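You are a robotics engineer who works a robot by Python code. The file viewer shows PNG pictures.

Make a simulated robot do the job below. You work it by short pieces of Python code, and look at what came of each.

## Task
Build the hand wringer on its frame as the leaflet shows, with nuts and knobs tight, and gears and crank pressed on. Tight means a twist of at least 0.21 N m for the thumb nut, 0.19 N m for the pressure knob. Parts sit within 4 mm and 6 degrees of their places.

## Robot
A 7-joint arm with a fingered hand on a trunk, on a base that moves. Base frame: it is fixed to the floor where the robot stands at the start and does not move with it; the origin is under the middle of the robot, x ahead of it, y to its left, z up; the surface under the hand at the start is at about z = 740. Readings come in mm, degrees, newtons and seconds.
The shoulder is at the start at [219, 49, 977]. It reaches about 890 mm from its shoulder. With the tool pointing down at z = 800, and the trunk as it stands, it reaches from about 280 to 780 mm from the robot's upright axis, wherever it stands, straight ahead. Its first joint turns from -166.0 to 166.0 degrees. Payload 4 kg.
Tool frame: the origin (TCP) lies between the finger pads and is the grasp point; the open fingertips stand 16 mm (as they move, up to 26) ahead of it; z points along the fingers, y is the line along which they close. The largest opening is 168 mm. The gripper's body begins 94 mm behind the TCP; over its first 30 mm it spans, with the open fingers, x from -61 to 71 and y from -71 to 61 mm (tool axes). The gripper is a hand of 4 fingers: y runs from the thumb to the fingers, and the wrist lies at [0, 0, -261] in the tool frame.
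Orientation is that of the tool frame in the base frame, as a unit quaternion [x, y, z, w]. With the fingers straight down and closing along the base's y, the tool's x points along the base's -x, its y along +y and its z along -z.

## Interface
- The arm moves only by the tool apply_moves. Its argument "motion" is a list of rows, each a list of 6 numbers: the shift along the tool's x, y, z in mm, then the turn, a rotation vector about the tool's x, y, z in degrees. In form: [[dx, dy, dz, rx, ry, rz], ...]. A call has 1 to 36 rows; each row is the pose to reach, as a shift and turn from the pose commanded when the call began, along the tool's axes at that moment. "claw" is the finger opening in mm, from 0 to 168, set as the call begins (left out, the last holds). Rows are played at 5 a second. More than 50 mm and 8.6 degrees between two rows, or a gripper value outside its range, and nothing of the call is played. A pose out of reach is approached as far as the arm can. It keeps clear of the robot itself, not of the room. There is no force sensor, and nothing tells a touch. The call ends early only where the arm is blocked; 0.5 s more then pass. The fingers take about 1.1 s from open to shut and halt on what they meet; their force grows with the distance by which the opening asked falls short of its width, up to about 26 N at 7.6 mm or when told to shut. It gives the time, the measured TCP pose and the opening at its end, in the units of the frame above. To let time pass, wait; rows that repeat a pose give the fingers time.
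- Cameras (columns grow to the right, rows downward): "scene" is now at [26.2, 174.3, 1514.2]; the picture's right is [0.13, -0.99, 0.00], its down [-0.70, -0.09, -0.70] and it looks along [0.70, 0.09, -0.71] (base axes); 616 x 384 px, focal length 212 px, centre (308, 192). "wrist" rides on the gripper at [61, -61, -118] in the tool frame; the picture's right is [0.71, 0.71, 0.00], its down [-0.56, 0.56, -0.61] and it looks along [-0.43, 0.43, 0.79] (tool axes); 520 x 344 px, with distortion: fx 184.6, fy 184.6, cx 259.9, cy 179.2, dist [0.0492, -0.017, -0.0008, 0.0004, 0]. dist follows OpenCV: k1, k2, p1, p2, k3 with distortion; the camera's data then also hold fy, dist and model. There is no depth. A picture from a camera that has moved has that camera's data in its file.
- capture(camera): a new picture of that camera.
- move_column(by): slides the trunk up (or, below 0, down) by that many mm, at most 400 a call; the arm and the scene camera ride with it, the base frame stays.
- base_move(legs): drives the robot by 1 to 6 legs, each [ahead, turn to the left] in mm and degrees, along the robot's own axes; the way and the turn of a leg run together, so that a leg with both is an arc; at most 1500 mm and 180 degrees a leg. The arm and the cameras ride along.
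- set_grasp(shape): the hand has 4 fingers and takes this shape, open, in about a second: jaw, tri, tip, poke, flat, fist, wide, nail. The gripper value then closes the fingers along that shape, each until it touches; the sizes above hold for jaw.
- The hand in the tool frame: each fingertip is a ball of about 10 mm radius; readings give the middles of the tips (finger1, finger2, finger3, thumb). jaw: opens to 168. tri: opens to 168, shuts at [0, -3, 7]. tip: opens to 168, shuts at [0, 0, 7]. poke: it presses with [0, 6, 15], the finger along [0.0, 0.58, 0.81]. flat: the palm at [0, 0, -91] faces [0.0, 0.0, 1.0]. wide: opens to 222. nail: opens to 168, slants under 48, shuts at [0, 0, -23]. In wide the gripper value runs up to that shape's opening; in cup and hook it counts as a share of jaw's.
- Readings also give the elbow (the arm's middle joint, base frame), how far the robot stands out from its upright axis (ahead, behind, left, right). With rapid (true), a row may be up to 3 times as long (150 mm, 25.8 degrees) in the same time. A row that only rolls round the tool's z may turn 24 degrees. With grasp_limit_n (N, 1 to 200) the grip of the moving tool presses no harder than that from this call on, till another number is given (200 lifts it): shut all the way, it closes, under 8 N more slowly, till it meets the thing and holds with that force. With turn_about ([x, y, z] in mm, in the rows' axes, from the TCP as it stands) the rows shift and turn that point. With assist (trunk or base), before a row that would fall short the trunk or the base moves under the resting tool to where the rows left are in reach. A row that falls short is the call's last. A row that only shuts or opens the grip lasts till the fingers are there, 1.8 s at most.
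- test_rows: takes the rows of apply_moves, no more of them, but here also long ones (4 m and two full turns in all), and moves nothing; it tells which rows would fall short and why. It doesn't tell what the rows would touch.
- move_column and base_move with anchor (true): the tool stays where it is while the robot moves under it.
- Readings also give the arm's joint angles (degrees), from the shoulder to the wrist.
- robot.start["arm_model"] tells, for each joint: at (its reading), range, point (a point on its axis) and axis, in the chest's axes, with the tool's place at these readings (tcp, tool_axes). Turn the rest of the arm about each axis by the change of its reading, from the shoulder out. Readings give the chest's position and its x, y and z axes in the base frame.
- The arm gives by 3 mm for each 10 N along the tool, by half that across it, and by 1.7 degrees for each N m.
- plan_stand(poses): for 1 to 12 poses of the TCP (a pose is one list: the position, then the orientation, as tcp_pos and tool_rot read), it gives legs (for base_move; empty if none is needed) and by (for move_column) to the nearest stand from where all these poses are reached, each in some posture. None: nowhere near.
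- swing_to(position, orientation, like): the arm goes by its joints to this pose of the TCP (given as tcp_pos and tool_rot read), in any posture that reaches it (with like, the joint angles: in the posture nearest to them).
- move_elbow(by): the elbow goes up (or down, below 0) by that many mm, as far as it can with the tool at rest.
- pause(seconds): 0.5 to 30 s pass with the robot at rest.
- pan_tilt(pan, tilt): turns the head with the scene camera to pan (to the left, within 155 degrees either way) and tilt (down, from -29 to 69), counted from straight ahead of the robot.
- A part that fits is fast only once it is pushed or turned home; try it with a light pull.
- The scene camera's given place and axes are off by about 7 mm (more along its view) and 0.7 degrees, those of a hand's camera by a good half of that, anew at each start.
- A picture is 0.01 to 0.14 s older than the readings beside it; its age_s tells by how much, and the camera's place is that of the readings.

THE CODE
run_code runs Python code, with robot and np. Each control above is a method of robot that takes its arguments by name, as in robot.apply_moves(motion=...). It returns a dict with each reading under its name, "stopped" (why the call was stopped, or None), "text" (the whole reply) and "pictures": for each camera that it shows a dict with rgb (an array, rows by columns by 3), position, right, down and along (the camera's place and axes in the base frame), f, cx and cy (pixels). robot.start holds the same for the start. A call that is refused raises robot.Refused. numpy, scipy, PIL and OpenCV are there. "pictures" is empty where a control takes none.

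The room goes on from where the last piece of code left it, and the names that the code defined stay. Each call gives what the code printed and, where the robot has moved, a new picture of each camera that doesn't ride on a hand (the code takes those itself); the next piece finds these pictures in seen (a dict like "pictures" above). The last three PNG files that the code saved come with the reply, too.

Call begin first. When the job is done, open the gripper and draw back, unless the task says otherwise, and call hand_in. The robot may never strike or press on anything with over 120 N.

Request:
begin()

```text
The code runs in /workdir/runs/start0.
clock: 0.0
tcp_pos: [531.1, 78.1, 1099.7]
tool_rot: [0.0, 1.0, 0.0, 0.0]
grip_width: 167.9
shape: jaw
fingertips: [[93.2, -0.7, 7.1], [0.3, 92.9, 7.6], [-92.5, 0.0, 7.1], [0.6, -93.0, 6.7]]
joint angles: [-17.3, 11.9, -1.9, 90.7, 0.4, 91.2, -85.0]
elbow: [245.6, 50.8, 1319.2]
trunk travel left (down, up): [-541.0, 49.0]
robot x, y, heading: [0.6, 1.9, 0.1]
stands out: [635.0, 255.0, 267.0, 267.0]
chest position: [-0.3, -0.5, 1056.7]
chest axes: [[1.0, 0.0, 0.0], [0.0, 1.0, -0.0001], [0.0, 0.0001, 1.0]]
head pan, tilt: [7.4, 45.2]
at 0 s; pictures: scene
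```

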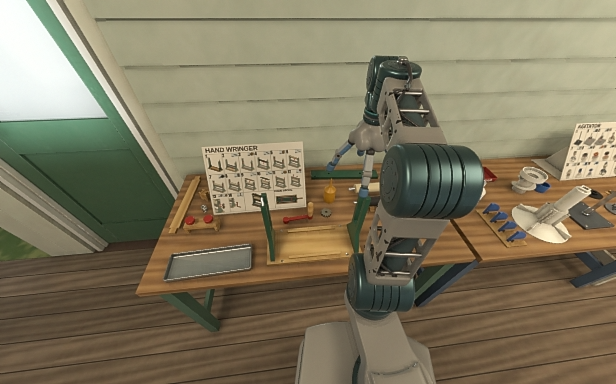

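```python
from PIL import Image
import cv2, json
print({k:v for k,v in robot.start.items() if k not in('pictures',)})
r=robot.capture(camera='wrist')
print(r['text'])
p=r['pictures']['wrist']
print({k:v for k,v in p.items() if k!='rgb'})
Image.fromarray(p['rgb']).resize((1560,1032),Image.LANCZOS).save('w.png')
r=robot.capture(camera='scene')
p=r['pictures']['scene']
print({k:v for k,v in p.items() if k!='rgb'})
Image.fromarray(p['rgb']).resize((1848,1152),Image.LANCZOS).save('s.png')
```

```text
{'stopped': None, 'text': 'clock: 0.0\ntcp_pos: [531.1, 78.1, 1099.7]\ntool_rot: [0.0, 1.0, 0.0, 0.0]\ngrip_width: 167.9\nshape: jaw\nfingertips: [[93.2, -0.7, 7.1], [0.3, 92.9, 7.6], [-92.5, 0.0, 7.1], [0.6, -93.0, 6.7]]\njoint angles: [-17.3, 11.9, -1.9, 90.7, 0.4, 91.2, -85.0]\nelbow: [245.6, 50.8, 1319.2]\ntrunk travel left (down, up): [-541.0, 49.0]\nrobot x, y, heading: [0.6, 1.9, 0.1]\nstands out: [635.0, 255.0, 267.0, 267.0]\nchest position: [-0.3, -0.5, 1056.7]\nchest axes: [[1.0, 0.0, 0.0], [0.0, 1.0, -0.0001], [0.0, 0.0001, 1.0]]\nhead pan, tilt: [7.4, 45.2]', 'clock': 0.0, 'tcp_pos': [531.1, 78.1, 1099.7], 'tool_rot': [0.0, 1.0, 0.0, 0.0], 'grip_width': 167.9, 'shape': 'jaw', 'fingertips': [[93.2, -0.7, 7.1], [0.3, 92.9, 7.6], [-92.5, 0.0, 7.1], [0.6, -93.0, 6.7]], 'joint angles': [-17.3, 11.9, -1.9, 90.7, 0.4, 91.2, -85.0], 'elbow': [245.6, 50.8, 1319.2], 'trunk travel left (down, up)': [-541.0, 49.0], 'robot x, y, heading': [0.6, 1.9, 0.1], 'stands out': [635.0, 255.0, 267.0, 267.0], 'chest position': [-0.3, -0.5, 1056.7], 'chest axes': [[1.0, 0.0, 0.0], [0.0, 1.0, -0.0001], [0.0, 0.0001, 1.0]], 'head pan, tilt': [7.4, 45.2], 'arm_model': {'at': [-17.27, 11.88, -1.9, 90.74, 0.39, 91.16, -85.01], 'range': [[-164.0, 164.0], [-135.0, 135.0], [-84.0, 118.0], [2.0, 147.0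], [-84.0, 84.0], [-115.0, 115.0], [-172.0, 172.0]], 'point': [[60.0, -0.1, -159.7], [218.5, 49.2, -79.7], [218.5, 49.2, 0.1], [245.6, 51.7, 263.4], [455.4, 71.5, 303.6], [530.0, 78.0, 305.1], [530.0, 78.0, 235.1]], 'axis': [[0.0, 0.0001, -1.0], [0.0, 0.0001, -1.0], [-0.0938, 0.9956, 0.0001], [-0.0938, 0.9956, 0.0001], [0.0201, 0.002, -0.9998], [-0.0871, 0.9962, 0.0002], [0.0, 0.0002, -1.0]], 'slides': [False, False, False, False, False, False, False], 'tcp': [530.0, 78.1, 44.3], 'tool_axes': [[-1.0, -0.0001, 0.0], [-0.0001, 1.0, 0.0002], [0.0, 0.0002, -1.0]]}}
taken
{'position': array([ 469.9,   17.3, 1218.9]), 'right': array([-7.080e-01,  7.063e-01, -1.000e-04]), 'down': array([0.5574, 0.5589, 0.614 ]), 'along': array([ 0.4337,  0.4347, -0.7893]), 'f': 184.6, 'cx': 259.9, 'cy': 179.2, 'fy': 184.6, 'dist': array([ 0.0492, -0.017 , -0.0008,  0.0004,  0.    ]), 'model': 'radial', 'age_s': 0.021}
{'position': array([  26.2,  174.3, 1514.2]), 'right': array([ 1.280e-01, -9.918e-01,  1.000e-04]), 'down': array([-0.7043, -0.091 , -0.7041]), 'along': array([ 0.6983,  0.0901, -0.7101]), 'f': 212.2, 'cx': 308.0, 'cy': 192.0, 'age_s': 0.029}
at 0 s; pictures: w.png, s.png
```

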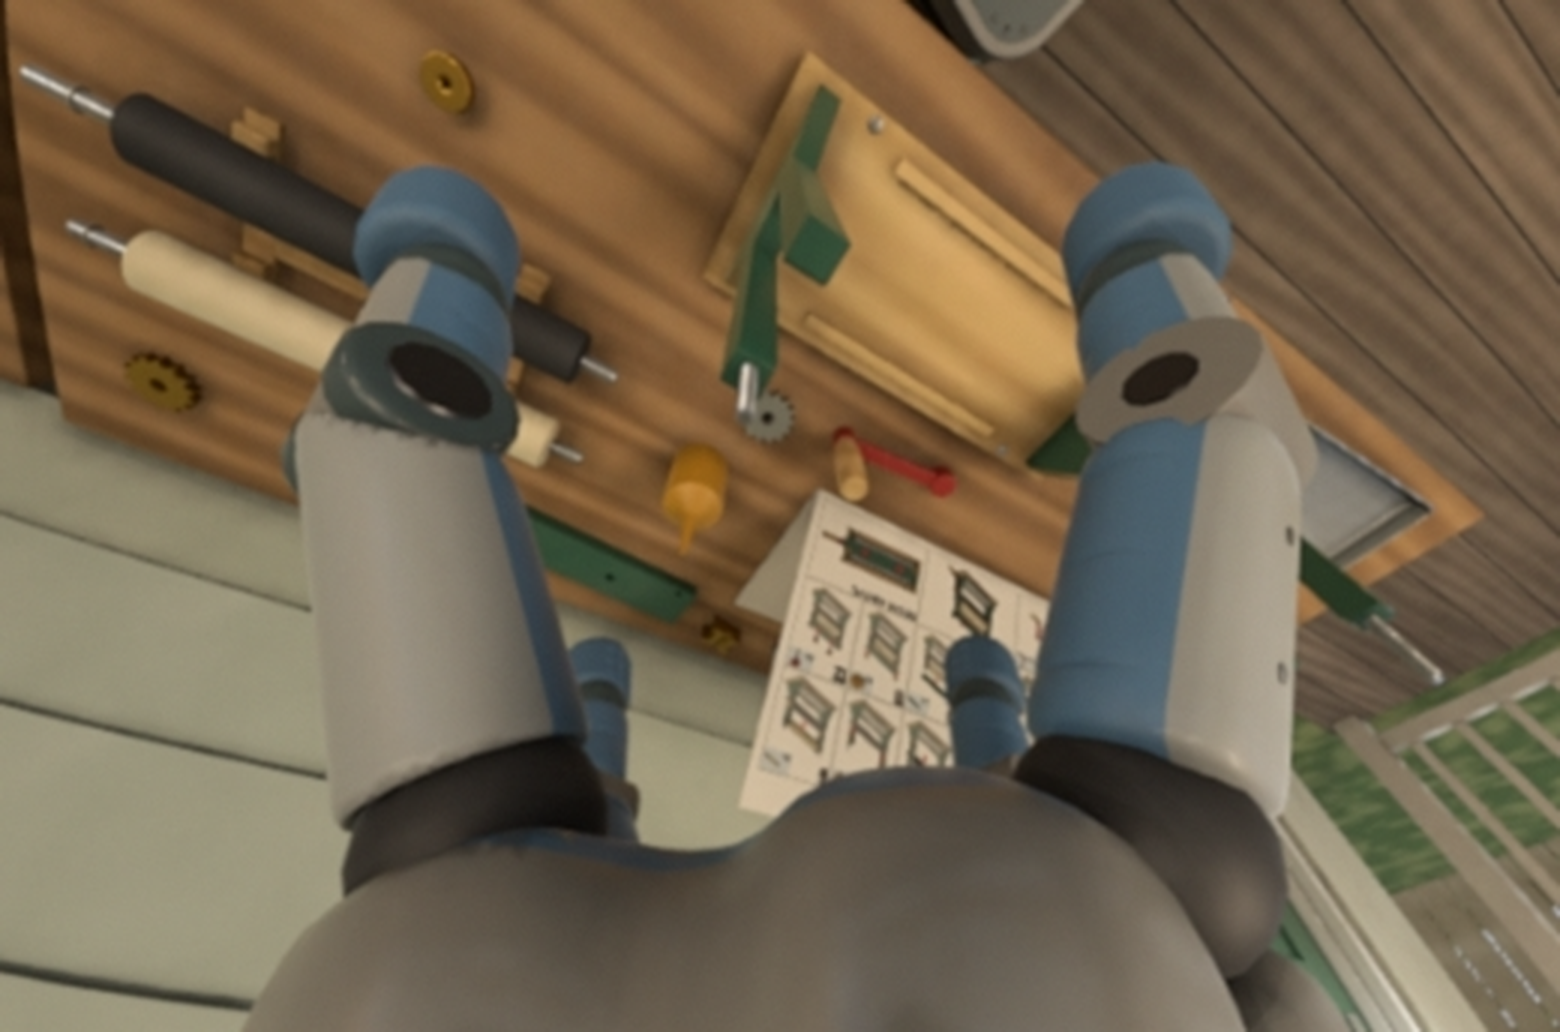

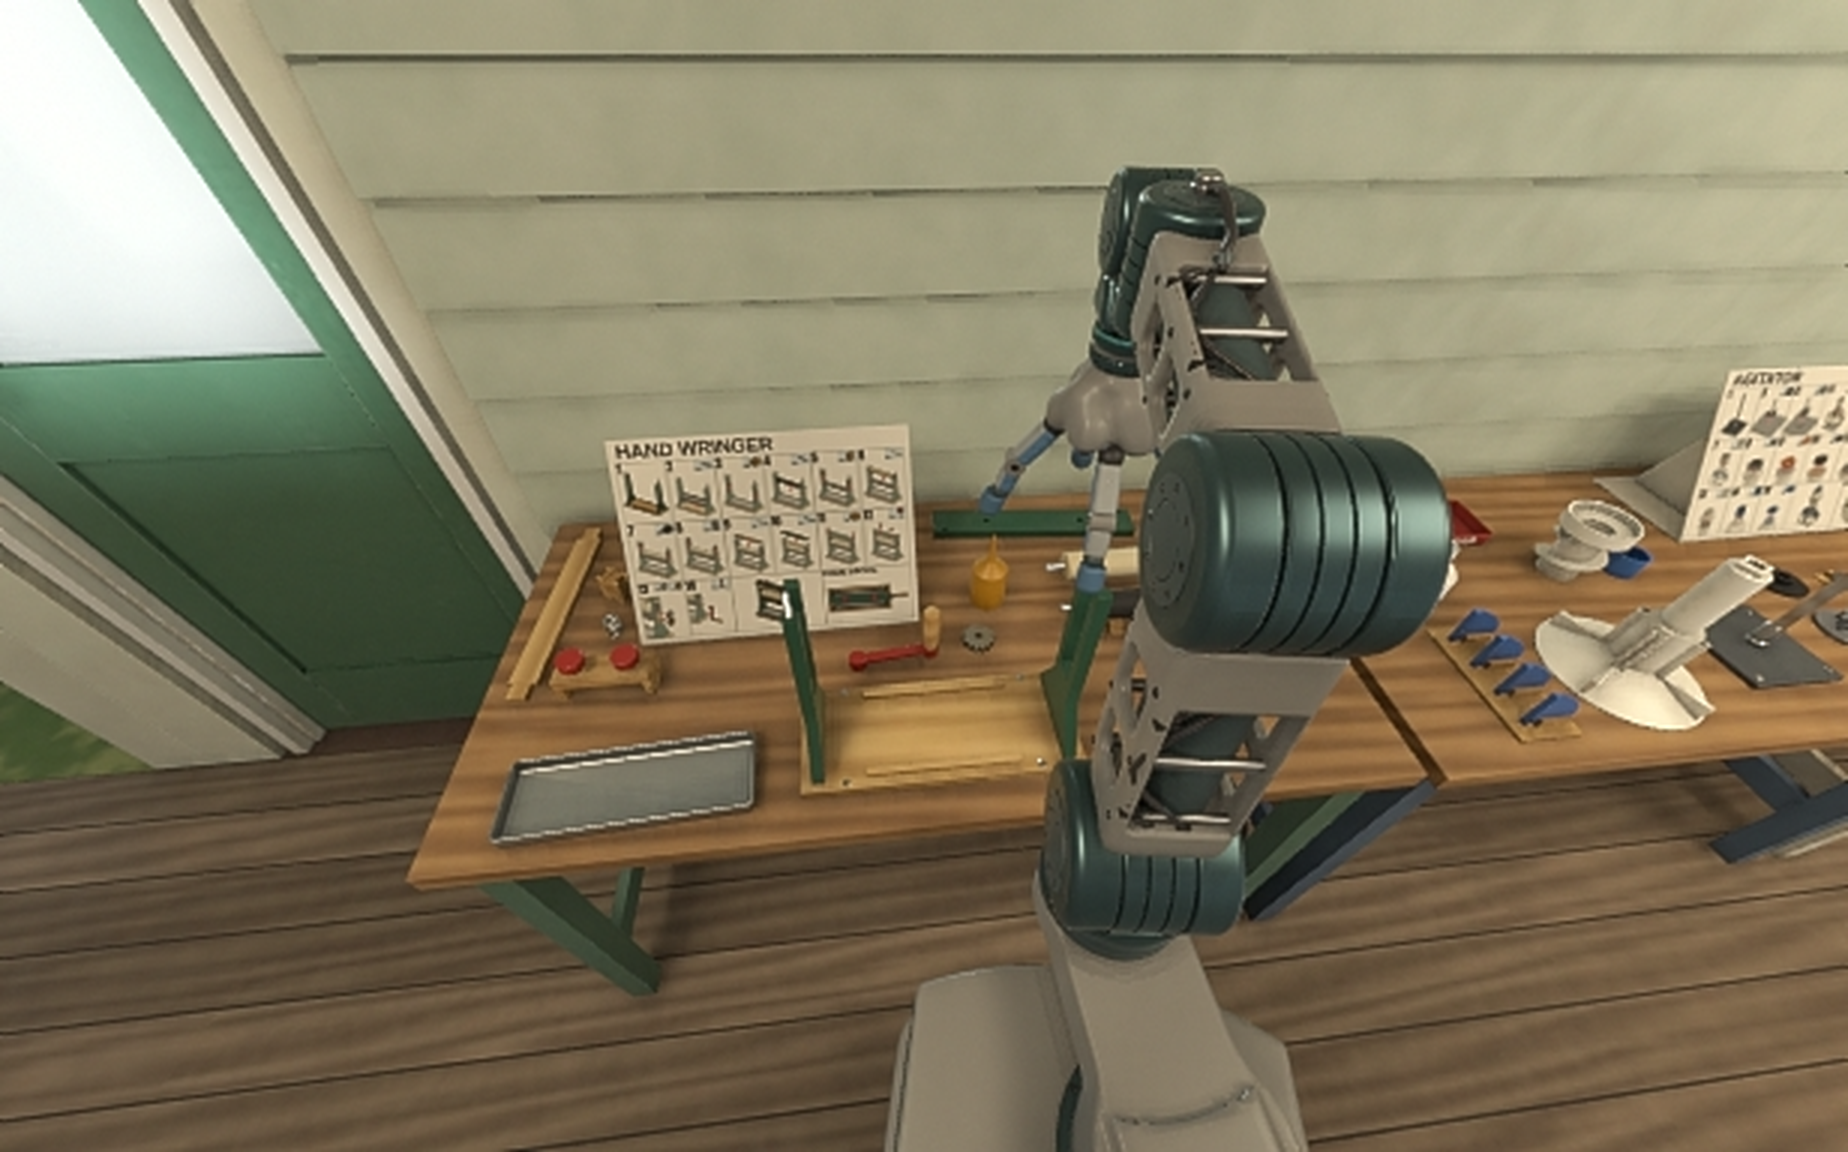

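```python
from scipy.spatial.transform import Rotation as Rot, Slerp
from PIL import ImageDraw
np.set_printoptions(precision=1,suppress=True,linewidth=160)
def A(*x): return np.array(x[0] if len(x)==1 else x,float)
def unit(v): v=np.array(v,float); return v/np.linalg.norm(v)
def camK(p): return np.array([[p['f'],0,p['cx']],[0,p.get('fy',p['f']),p['cy']],[0,0,1.]])
def camR(p):
    M=np.array([p['right'],p['down'],p['along']],float).T
    U,_,Vt=np.linalg.svd(M); return U@Vt
def ray(p,u,v):
    d=p.get('dist',np.zeros(5))
    x=cv2.undistortPointsIter(np.array([[[u,v]]],float),camK(p),np.array(d,float),None,None,(3,100,1e-9))[0,0]
    return unit(camR(p)@np.array([x[0],x[1],1]))
def hit(p,u,v,z=740):
    d=ray(p,u,v); o=np.array(p['position']); return o+d*(z-o[2])/d[2]
def proj(p,X):
    X=np.atleast_2d(np.array(X,float)); c=(X-p['position'])@camR(p)
    uv,_=cv2.projectPoints(c,np.zeros(3),np.zeros(3),camK(p),np.array(p.get('dist',np.zeros(5)),float))
    return uv[:,0]
def tri(obs):
    M=np.zeros((3,3));b=np.zeros(3)
    for p,u,v in obs:
        d=ray(p,u,v);Q=np.eye(3)-np.outer(d,d);M+=Q;b+=Q@p['position']
    X=np.linalg.solve(M,b)
    return X,[float(np.linalg.norm(proj(p,X)[0]-[u,v])) for p,u,v in obs]
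S0=r['pictures']['scene']
W0=robot.capture(camera='wrist')['pictures']['wrist']
for n,(u,v) in dict(leafBL=(641,645),leafBR=(918,620),baseFL=(802,795),trayFL=(492,842),trayFR=(755,808),tabFL=(410,880),tabBL=(560,525),gear=(978,638),crank=(858,660),oil=(988,600),beam=(935,530),knobs=(600,680),bar1=(520,695),bar2=(592,535),tabR=(1440,780)).items():
    print(n,hit(S0,u/3,v/3))
print(tri([(S0,908/3,425/3),(W0,742/3,808/3)]))
print(tri([(S0,978/3,638/3),(W0,768/3,417/3)]))
print(tri([(S0,1041/3,762/3),(W0,877/3,124/3)]))
```

```text
leafBL [582.4 687.3 740. ]
leafBR [687.8 269.3 740. ]
baseFL [377.  376.6 740. ]
trayFL [270.7 733.2 740. ]
trayFR [352.7 430.7 740. ]
tabFL [217.5 801.3 740. ]
tabBL [833.3 961.1 740. ]
gear [663.1 171.4 740. ]
crank [597.  348.7 740. ]
oil [745.7 160.6 740. ]
beam [908.6 267.7 740. ]
knobs [512.3 718.4 740. ]
bar1 [472.6 820.4 740. ]
bar2 [814.5 888.3 740. ]
tabR [ 503.1 -440.5  740. ]
(array([ 793.9,  296.5, 1018.6]), [2.456121956602902, 5.067012046465189])
(array([632.9, 167.3, 770.7]), [1.286677240243338, 2.222935996735384])
(array([438.2,  74.5, 779.5]), [1.3495649647779029, 3.111717851893992])
at 0 s; pictures: none, as the robot has not moved
```

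```python
ST={'r':robot.start}
def upd(r,reset=False):
    if 'tcp_pos' in r:
        ST['r']=r
        if reset: ST['P']=A(r['tcp_pos']); ST['R']=Rot.from_quat(r['tool_rot']).as_matrix()
    return r
upd(robot.start,True)
def cur(): return A(ST['r']['tcp_pos']),Rot.from_quat(ST['r']['tool_rot']).as_matrix()
def brief(r):
    P,R=cur()
    print('t',r['clock'],'tcp',P,'err',P-ST['P'],'rot err %.1f'%np.degrees(Rot.from_matrix(ST['R'].T@R).magnitude()),'grip',r['grip_width'],'J',r['joint angles'],'STOP:'+str(r['stopped']) if r['stopped'] else '')
def rows_for(poses):
    P0,R0=ST['P'],ST['R']
    return [list(R0.T@(P-P0))+list(np.degrees(Rot.from_matrix(R0.T@R).as_rotvec())) for P,R in poses]
def interp(P0,R0,P1,R1,step,rstep):
    rv=Rot.from_matrix(R0.T@R1).as_rotvec()
    n=int(max(1,np.ceil(np.linalg.norm(P1-P0)/step-1e-6),np.ceil(np.degrees(np.linalg.norm(rv))/rstep-1e-6)))
    return [(P0+(P1-P0)*k/n,R0@Rot.from_rotvec(rv*k/n).as_matrix()) for k in range(1,n+1)]
def play(poses,claw=None,quiet=False,**kw):
    for i in range(0,len(poses),36):
        ch=poses[i:i+36]
        a=dict(motion=[[float(x) for x in row] for row in rows_for(ch)],**kw)
        if claw is not None and i==0: a['claw']=float(claw)
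        r=robot.apply_moves(**a); upd(r)
        ST['P'],ST['R']=ch[-1]
        P,R=cur()
        if r['stopped'] or 'short' in r['text']:
            print('!!',r['text']); brief(r); upd(r,True); ST['ok']=False; return r
    ST['ok']=True
    if not quiet: brief(r)
    return r
def go(P=None,R=None,claw=None,step=35,rstep=7,**kw):
    P=ST['P'] if P is None else A(P); R=ST['R'] if R is None else R
    return play(interp(ST['P'],ST['R'],P,R,step,rstep),claw,**kw)
def rel(d,**kw): return go(ST['P']+A(d),**kw)
def test(P,R):
    r=robot.test_rows(motion=[[float(x) for x in row] for row in rows_for([(A(P),R)])]); print(r['text']); return r
def Rz(a): return Rot.from_euler('z',a,degrees=True).as_matrix()
def Rx(a): return Rot.from_euler('x',a,degrees=True).as_matrix()
def Ry(a): return Rot.from_euler('y',a,degrees=True).as_matrix()
RD=np.diag([-1.,1,-1])
def down(yaw=0): return Rz(yaw)@RD
def quat(R): return [float(x) for x in Rot.from_matrix(R).as_quat()]
PICS={}
def snap(name,cam='wrist',sc=3,save=True):
    p=robot.capture(camera=cam)['pictures'][cam]; p=dict(p); p['tool']=cur(); p['J']=ST['r']['joint angles']; PICS[name]=p
    if save:
        im=Image.fromarray(p['rgb']); im.resize((im.width*sc,im.height*sc),Image.LANCZOS).save(name+'.png')
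    return p
def crop(p,box,sc=8,name='crop'):
    if isinstance(p,str): p=PICS[p]
    im=Image.fromarray(p['rgb']).crop(box); im.resize((im.width*sc,im.height*sc),Image.BICUBIC).save(name+'.png')
def px(u,v,sc=3): return ((u+.5)/sc-.5,(v+.5)/sc-.5)
print(tri([(S0,786/3,596/3),(W0,1440/3,680/3)]))
print(tri([(S0,795/3,582/3),(W0,1375/3,615/3)]))
crop(S0,(190,130,390,280),8,'c1')
test([531,78,1200],RD)
```

```text
(array([ 414.5,  354.5, 1068.7]), [1.8194911388458515, 4.158266130887237])
(array([ 424.9,  342.3, 1056.4]), [7.766819752663169, 17.44619929133107])
every row is in reach
fingertips at the last pose, as now bent (base frame): [[437.0, 78.0, 1194.0], [530.0, 171.0, 1194.0], [623.0, 78.0, 1194.0], [530.0, -15.0, 1194.0]]
at 0 s; pictures: scene, c1.png
```

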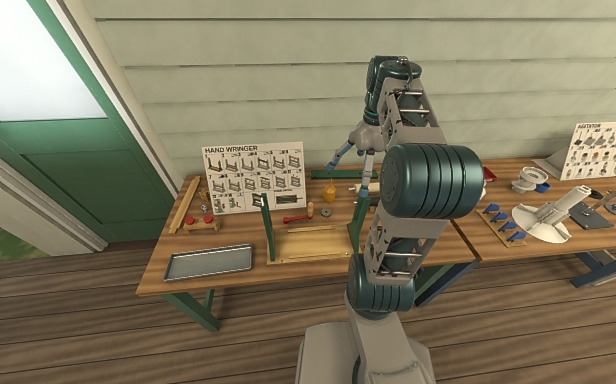

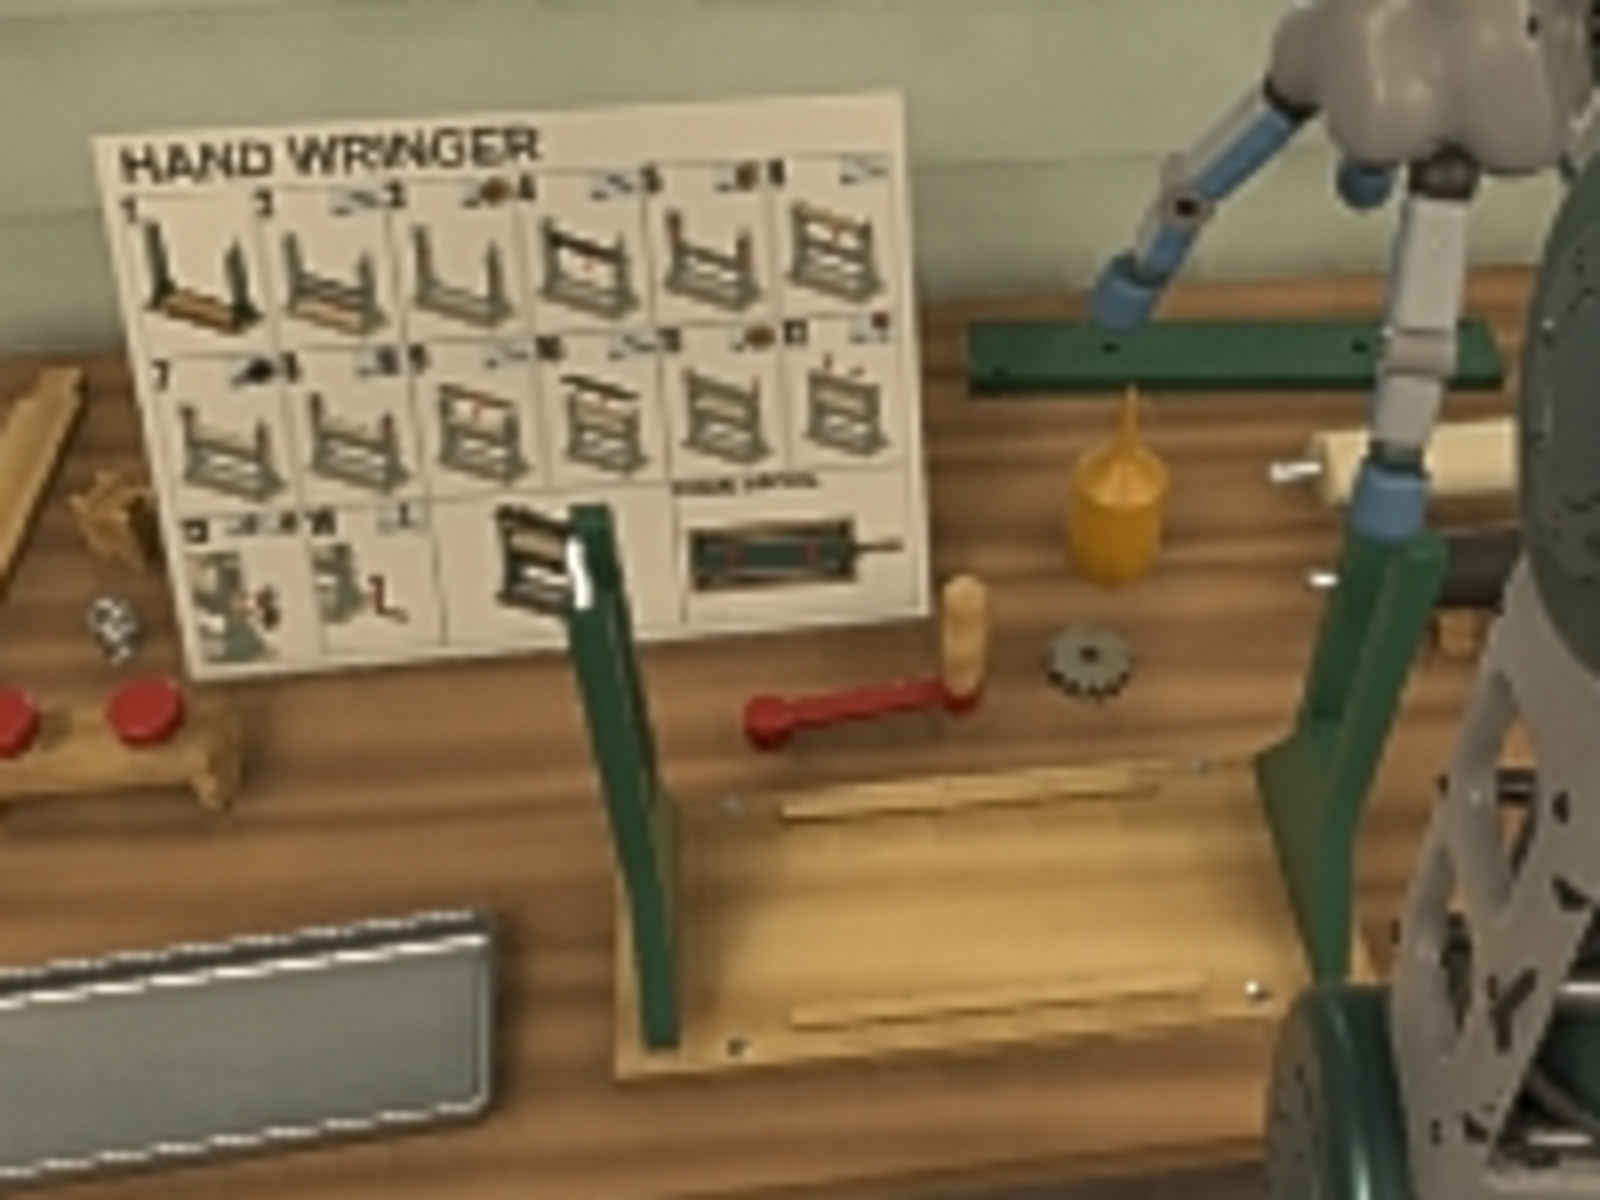

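```python
RC=RD.T@camR(W0); PC=RD.T@(W0['position']-A(531.1,78.1,1099.7))
print(RC,PC)
go([531,78,1190])
test([560,450,1190],down(-31))
go([560,450,1190],down(-31))
snap('a1')
```

```text
[[ 0.7 -0.6 -0.4]
 [ 0.7  0.6  0.4]
 [ 0.  -0.6  0.8]] [  61.2  -60.8 -119.2]
t 1.1 tcp [ 527.9   77.8 1191.3] err [-3.1 -0.2  1.3] rot err 0.0 grip 167.9 J [-15.4, 9.1, 4.5, 64.2, -0.1, 111.2, -83.6] 
would fall short: row 1 (row 1: joint 6 at its end (1 is at the shoulder); short by 242.0 mm and 20.0 degrees; no clear posture reaches the last pose from here; it does with the base 300.0 mm ahead and 0.0 to the left; it does with the tool turned by [26.0, -15.0, 0.0] degrees about the base axes; with assist the robot looks for a place from which the rows are in reach)
fingertips at the last pose, as now bent (base frame): [[479.0, 498.0, 1184.0], [607.0, 530.0, 1184.0], [639.0, 402.0, 1184.0], [511.0, 370.0, 1184.0]]
!! clock: 2.6
tcp_pos: [537.0, 203.6, 1192.8]
tool_rot: [0.091, 0.996, 0.001, 0.002]
grip_width: 167.9
shape: jaw
fingertips: [[93.2, -0.7, 7.1], [0.3, 92.9, 7.6], [-92.5, 0.0, 7.1], [0.6, -93.0, 6.7]]
joint angles: [-23.8, 0.9, 16.3, 48.3, 0.0, 115.1, -56.7]
elbow: [312.0, 108.1, 1298.4]
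out of reach, approached as far as the arm can: row 4 (row 4: joint 6 at its end (1 is at the shoulder); short by 12.0 mm and 1.0 degrees)
joints allow a turn about the tool's z of: [230.0, -120.0]
trunk travel left (down, up): [-541.0, 49.0]
robot x, y, heading: [0.6, 1.9, 0.1]
stands out: [642.0, 255.0, 310.0, 267.0]
chest position: [0.3, -0.2, 1056.6]
chest axes: [[1.0, 0.0, -0.0002], [0.0, 1.0, -0.0001], [0.0002, 0.0001, 1.0]]
head pan, tilt: [7.4, 45.2]
t 2.6 tcp [ 537.   203.6 1192.8] err [ -23.  -246.4    2.8] rot err 20.6 grip 167.9 J [-23.8, 0.9, 16.3, 48.3, 0.0, 115.1, -56.7]
at 3 s; pictures: scene, a1.png
```

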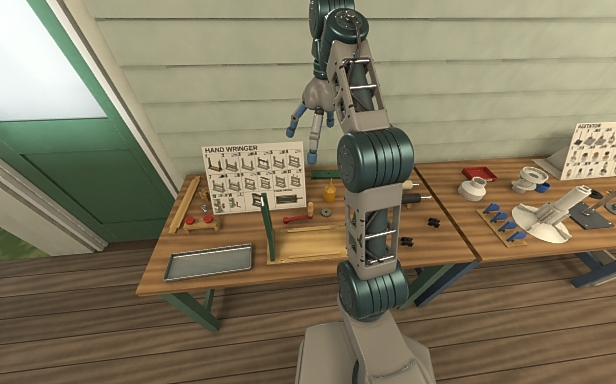

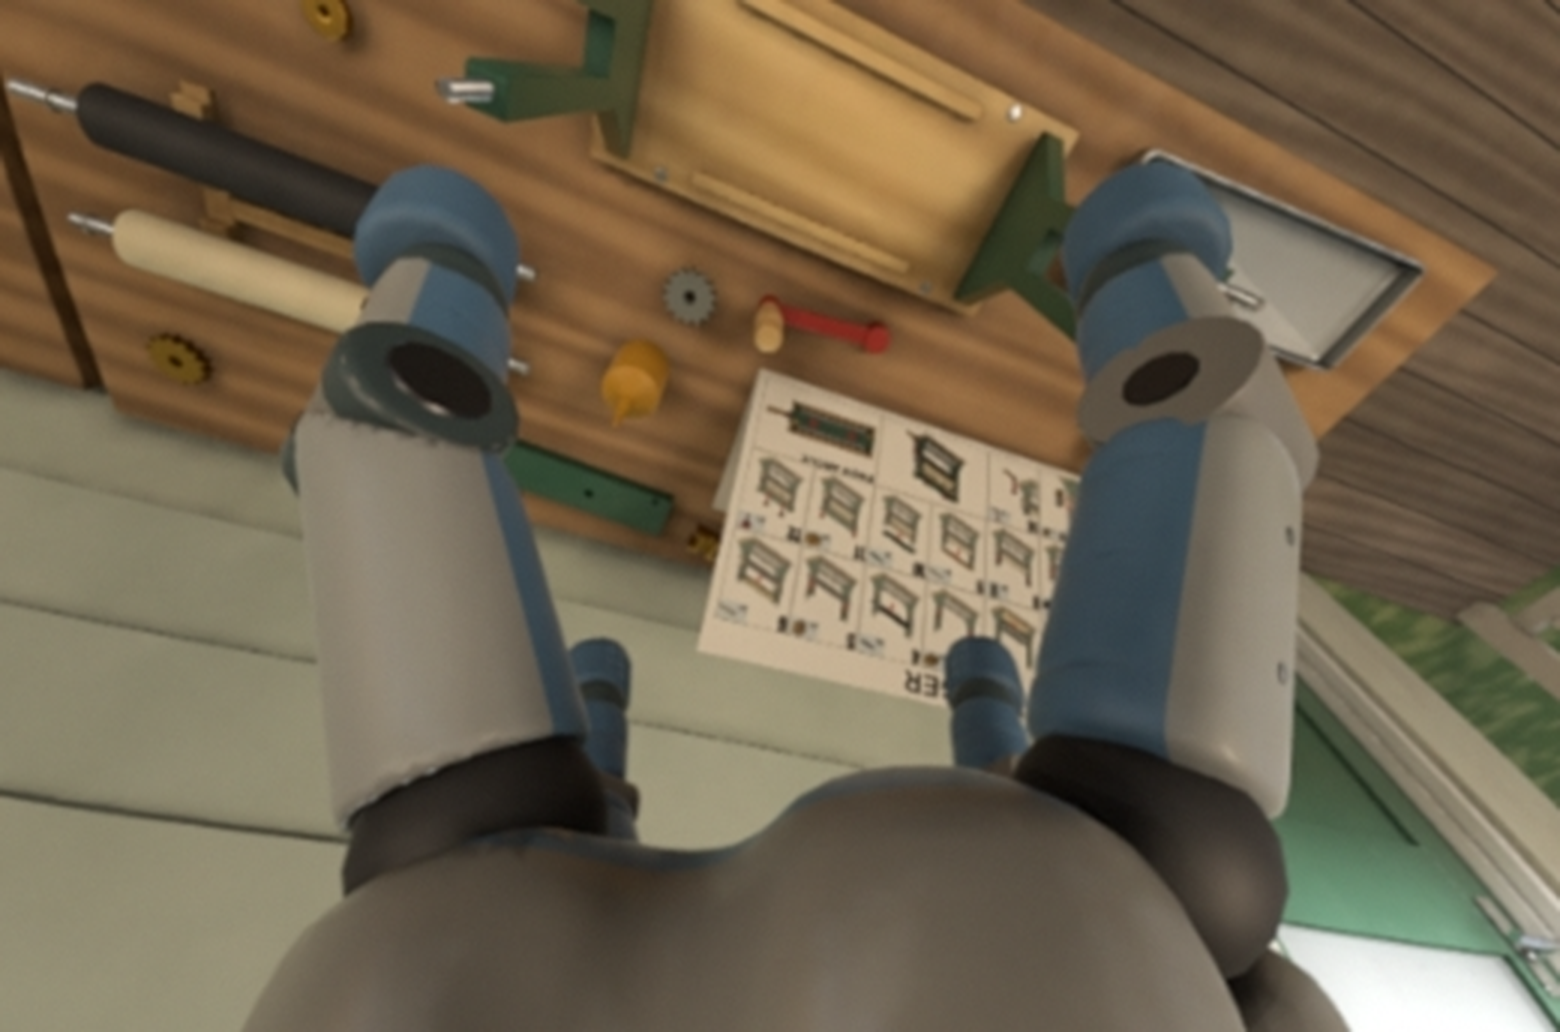

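```python
AM=robot.start['arm_model']
def FK(q,chestP=None,chestR=None,pts=False):
    if chestP is None: chestP=A(ST['r']['chest position']); chestR=np.array(ST['r']['chest axes']).T
    R=np.eye(3);t=np.zeros(3);J=[]
    for i in range(7):
        p=A(AM['point'][i]);a=unit(AM['axis'][i])
        J.append(chestR@(R@p+t)+chestP)
        Ri=Rot.from_rotvec(a*np.radians(q[i]-AM['at'][i])).as_matrix()
        t=t+R@(p-Ri@p);R=R@Ri
    P=chestR@(R@A(AM['tcp'])+t)+chestP; RR=chestR@R@np.array(AM['tool_axes']).T
    return (P,RR,J) if pts else (P,RR)
print(FK(ST['r']['joint angles']),cur())
def reach(poses):
    r=robot.test_rows(motion=[[float(x) for x in row] for row in rows_for(poses)])
    return r['text'].startswith('every row is in reach'),r['text']
def go(P=None,R=None,claw=None,step=35,rstep=7,check=True,**kw):
    P=ST['P'] if P is None else A(P); R=ST['R'] if R is None else R
    ps=interp(ST['P'],ST['R'],P,R,step,rstep)
    if check:
        ok,t=reach(ps if len(ps)<=36 else ps[::-1][::int(np.ceil(len(ps)/36))][::-1])
        if not ok: raise RuntimeError('unreachable: '+t)
    r=play(ps,claw,**kw)
    if not ST['ok'] and check: raise RuntimeError('move stopped')
    return r
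a1=PICS['a1']
def T(*o):
    obs=[((PICS[n] if isinstance(n,str) else n),*px(u,v)) for n,u,v in o]
    X,e=tri(obs); print(X,np.round(e,1)); return X
PICS['W0']=W0;PICS['S0']=S0
print('leaf TR');T(('W0',742,808),('a1',698,652),('S0',908,425))
print('leaf BR');T(('W0',820,491),('a1',762,370),('S0',918,620))
print('gear');T(('W0',768,417),('a1',690,296),('S0',978,636))
print('stud R');T(('W0',747,415),('a1',443,90))
print('stud L');T(('W0',1440,680),('a1',1258,302),('S0',786,596))
print('screw BR');T(('a1',660,175),('S0',1020,677))
print('screw BL');T(('W0',1002,450),('a1',926,288),('S0',845,691))
print('screw FL');T(('a1',1015,112),('S0',846,783))
print('tab FL');T(('W0',1482,517),('a1',1498,272),('S0',410,880))
```

```text
(array([ 537.2,  204. , 1192.7]), array([[-1. ,  0.2,  0. ],
       [ 0.2,  1. ,  0. ],
       [-0. ,  0. , -1. ]])) (array([ 537. ,  203.6, 1192.8]), array([[-1. ,  0.2,  0. ],
       [ 0.2,  1. ,  0. ],
       [-0. ,  0. , -1. ]]))
leaf TR
[ 792.4  297.1 1017.6] [4.6 1.9 3.2]
leaf BR
[652.7 259.3 770.6] [3.  1.3 2.4]
gear
[629.4 166.6 778.4] [3.2 1.  2. ]
stud R
[ 529.5   61.8 1064.5] [0.9 0.8]
stud L
[ 413.4  353.8 1069.2] [4.5 2.3 2.5]
screw BR
[558.1 108.6 795.1] [1.2 0.6]
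screw BL
[505.1 338.6 779.2] [3.5 1.6 3. ]
screw FL
[378.  310.7 784.8] [3.  1.7]
tab FL
[206.2 778.1 746.6] [3.5 2.9 5.1]
at 3 s; pictures: none, as the robot has not moved
```

```python
def toolR(head,pitch,camang):
    # z: heading, pitch down; camang 0: camera on the far/upper side, 180: near/lower side, 90: camera on the left
    z=Rz(head)@A(np.cos(np.radians(pitch)),0,-np.sin(np.radians(pitch)))
    up=Rz(head)@A(np.sin(np.radians(pitch)),0,np.cos(np.radians(pitch)))
    left=Rz(head)@A(0,1,0)
    c=np.cos(np.radians(camang))*up+np.sin(np.radians(camang))*left
    s=np.cross(z,c)   # (x+y)/sqrt2
    x=(c+s)/np.sqrt(2); y=(s-c)/np.sqrt(2)
    return np.array([x,y,z]).T
print(np.round(toolR(0,90,180)-down(-45),2))
go([600,260,1160],toolR(15,70,180)); snap('a2')
go([600,400,1130],toolR(25,60,180)); snap('a3')
```

```text
[[ 0.  0.  0.]
 [ 0. -0.  0.]
 [-0.  0.  0.]]
t 3.9 tcp [ 601.   258.8 1155.4] err [ 1.  -1.2 -4.6] rot err 0.3 grip 167.9 J [-56.9, 47.5, 18.7, 55.7, -27.4, 85.4, -22.9] 
t 5.4 tcp [ 602.1  395.4 1128.2] err [ 2.1 -4.6 -1.8] rot err 0.3 grip 167.9 J [-89.0, 70.7, 46.3, 20.4, -27.7, 82.9, -23.1]
at 5 s; pictures: scene, a2.png, a3.png
```

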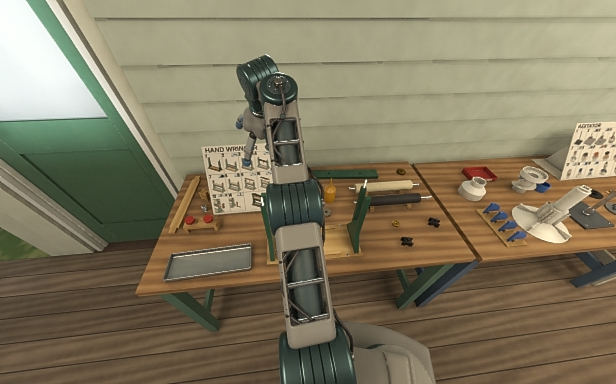

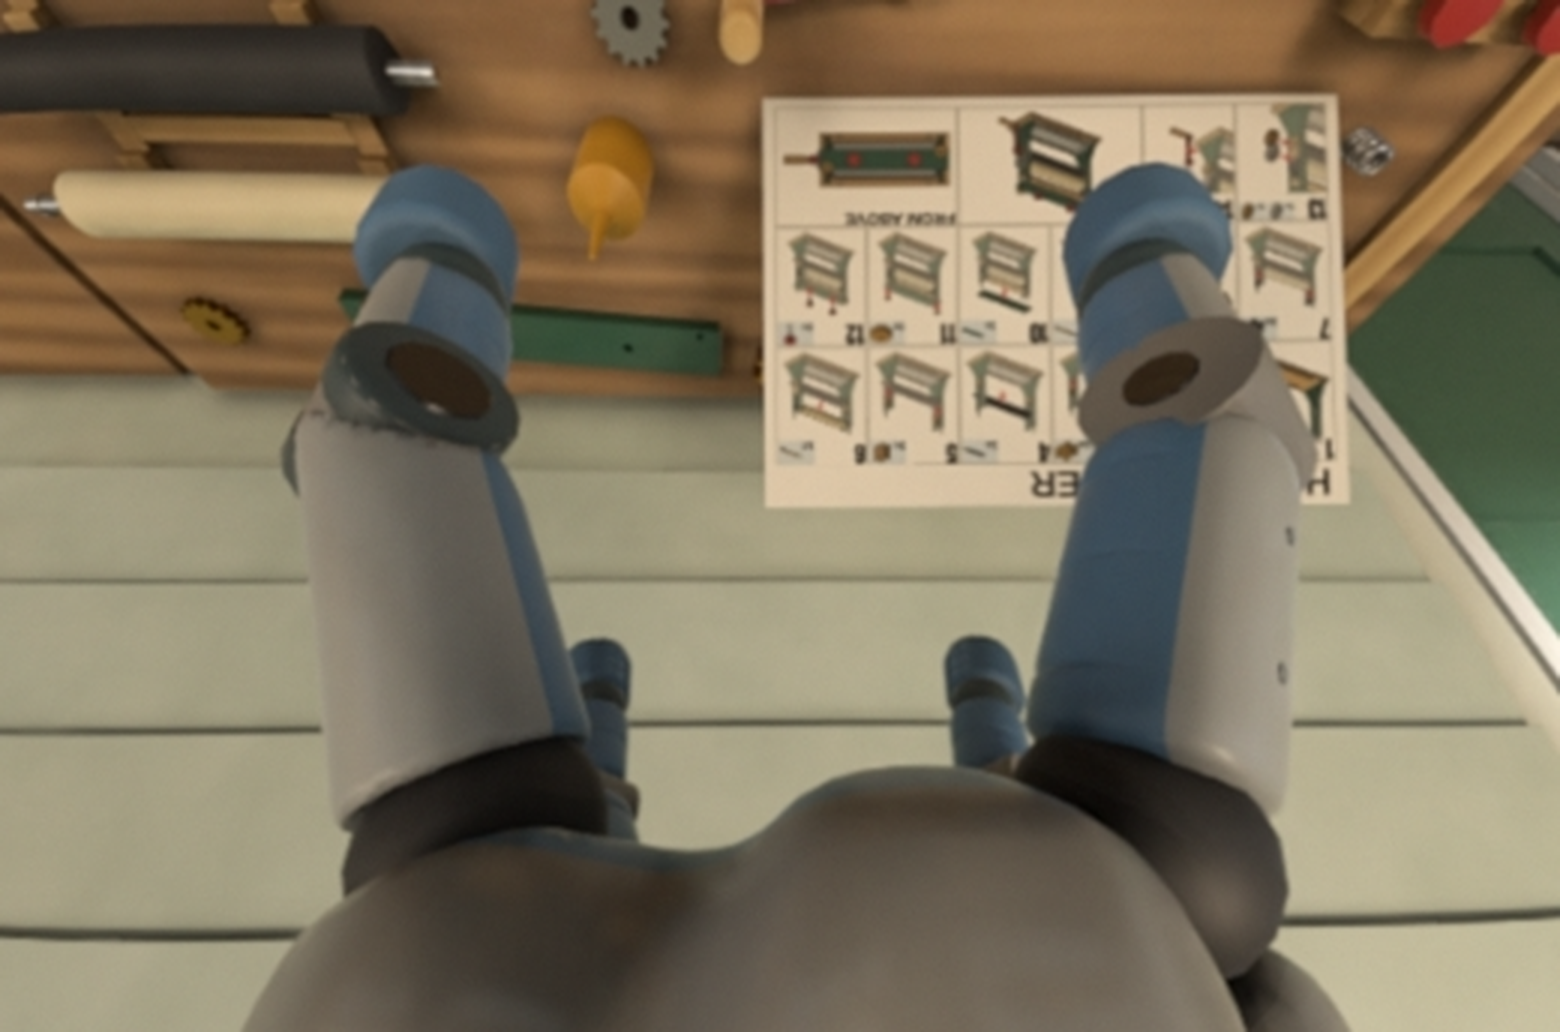

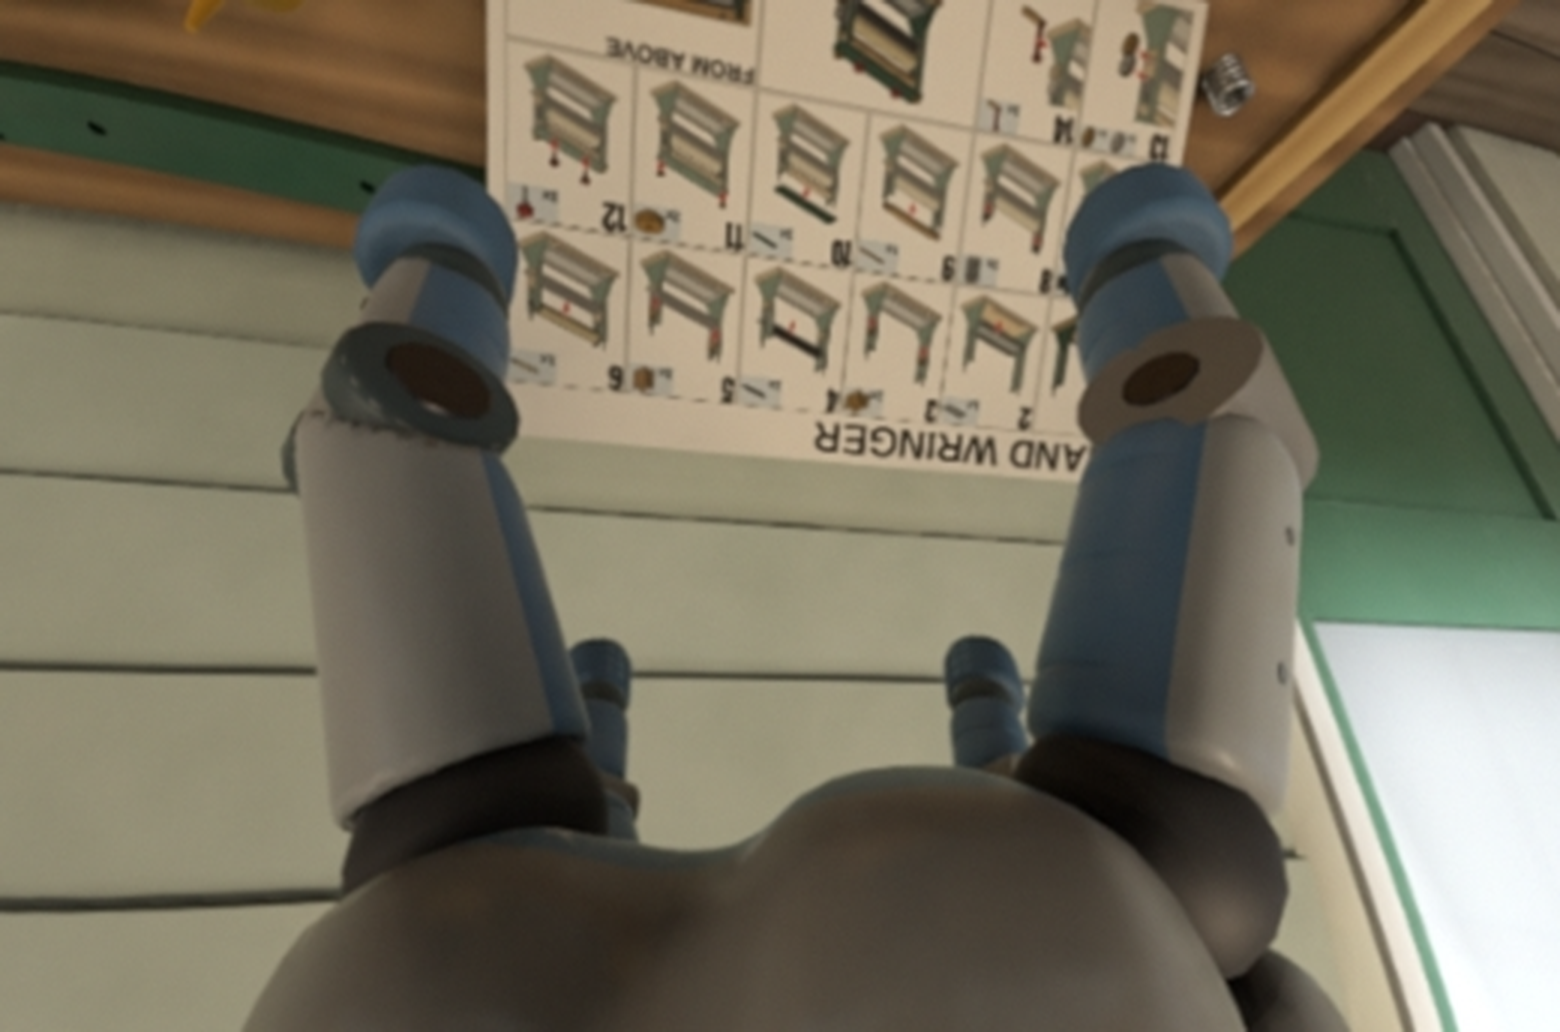

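```python
def settle(t=0.6):
    return upd(robot.pause(seconds=t))
def grasp(shape):
    r=upd(robot.set_grasp(shape=shape)); return r
def sheet(ims,cols,name,sc=1):
    h,w=ims[0].shape[:2]; rows=(len(ims)+cols-1)//cols
    S=np.zeros((h*rows,w*cols,3),np.uint8)
    for i,im in enumerate(ims): S[i//cols*h:i//cols*h+h,i%cols*w:i%cols*w+w]=im
    im=Image.fromarray(S)
    if sc!=1: im=im.resize((int(im.width*sc),int(im.height*sc)),Image.LANCZOS)
    im.save(name+'.png')
brief(settle())
go([560,200,1180],toolR(13,75,180)); brief(settle())
ims=[]
for sh,c in [('jaw',20),('wide',None),('tip',None),('tip',30),('nail',30),('tri',30),('flat',None),('fist',None),('poke',None)]:
    r=grasp(sh)
    if c is not None: r=play([(ST['P'],ST['R'])]*2,claw=c,quiet=True)
    print(sh,c,r['grip_width'],r['fingertips'])
    ims.append(snap('t',save=False)['rgb'])
sheet(ims,3,'shapes')
grasp('wide')
```

```text
t 6.0 tcp [ 602.   396.8 1127.3] err [ 2.  -3.2 -2.7] rot err 0.2 grip 167.9 J [-89.1, 70.8, 46.3, 20.3, -27.7, 82.8, -23.0] 
t 7.8 tcp [ 565.2  195.5 1179.5] err [ 5.2 -4.5 -0.5] rot err 0.3 grip 167.9 J [-25.8, 10.3, 2.7, 70.7, -21.3, 92.0, -21.3] 
t 8.4 tcp [ 563.8  195.6 1178.6] err [ 3.8 -4.4 -1.4] rot err 0.2 grip 167.9 J [-25.6, 10.0, 2.8, 70.6, -21.0, 92.0, -21.5] 
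jaw 20 19.1 [[18.6, 0.8, 7.3], [-0.1, 19.4, 6.7], [-19.2, 0.1, 7.4], [-0.1, -19.3, 6.2]]
wide None 221.1 [[119.1, 0.2, -9.2], [0.6, 118.9, -9.0], [-118.5, 0.6, -8.6], [0.0, -119.4, -9.4]]
tip None 167.7 [[123.8, 0.4, -13.3], [0.0, 94.5, 6.1], [-122.5, 0.0, -12.6], [-0.1, -94.1, 8.1]]
tip 30 30.7 [[123.8, 0.4, -13.3], [-0.3, 25.4, 7.3], [-123.9, 0.5, -12.8], [0.1, -24.3, 6.1]]
nail 30 30.2 [[123.5, 0.4, -11.9], [0.0, 25.2, -23.1], [-123.6, -0.3, -12.0], [-0.3, -23.0, -22.9]]
tri 30 30.0 [[22.5, 0.1, 5.9], [-0.3, 22.7, 5.7], [-22.8, -0.5, 5.7], [0.1, -23.2, 7.0]]
flat None 160.4 [[23.7, 0.4, 16.3], [-0.7, 31.3, 16.6], [-24.3, -0.1, 16.0], [0.2, 20.6, -2.7]]
fist None 0.3 [[5.9, -0.7, 8.4], [0.4, 15.7, 12.2], [-6.1, 0.2, 6.5], [0.2, 11.1, -5.1]]
poke None 0.3 [[18.8, 0.9, -23.4], [-0.3, 19.7, -24.9], [-19.7, 0.5, -22.8], [0.3, 4.7, 5.4]]
at 30 s; pictures: scene, shapes.png
```

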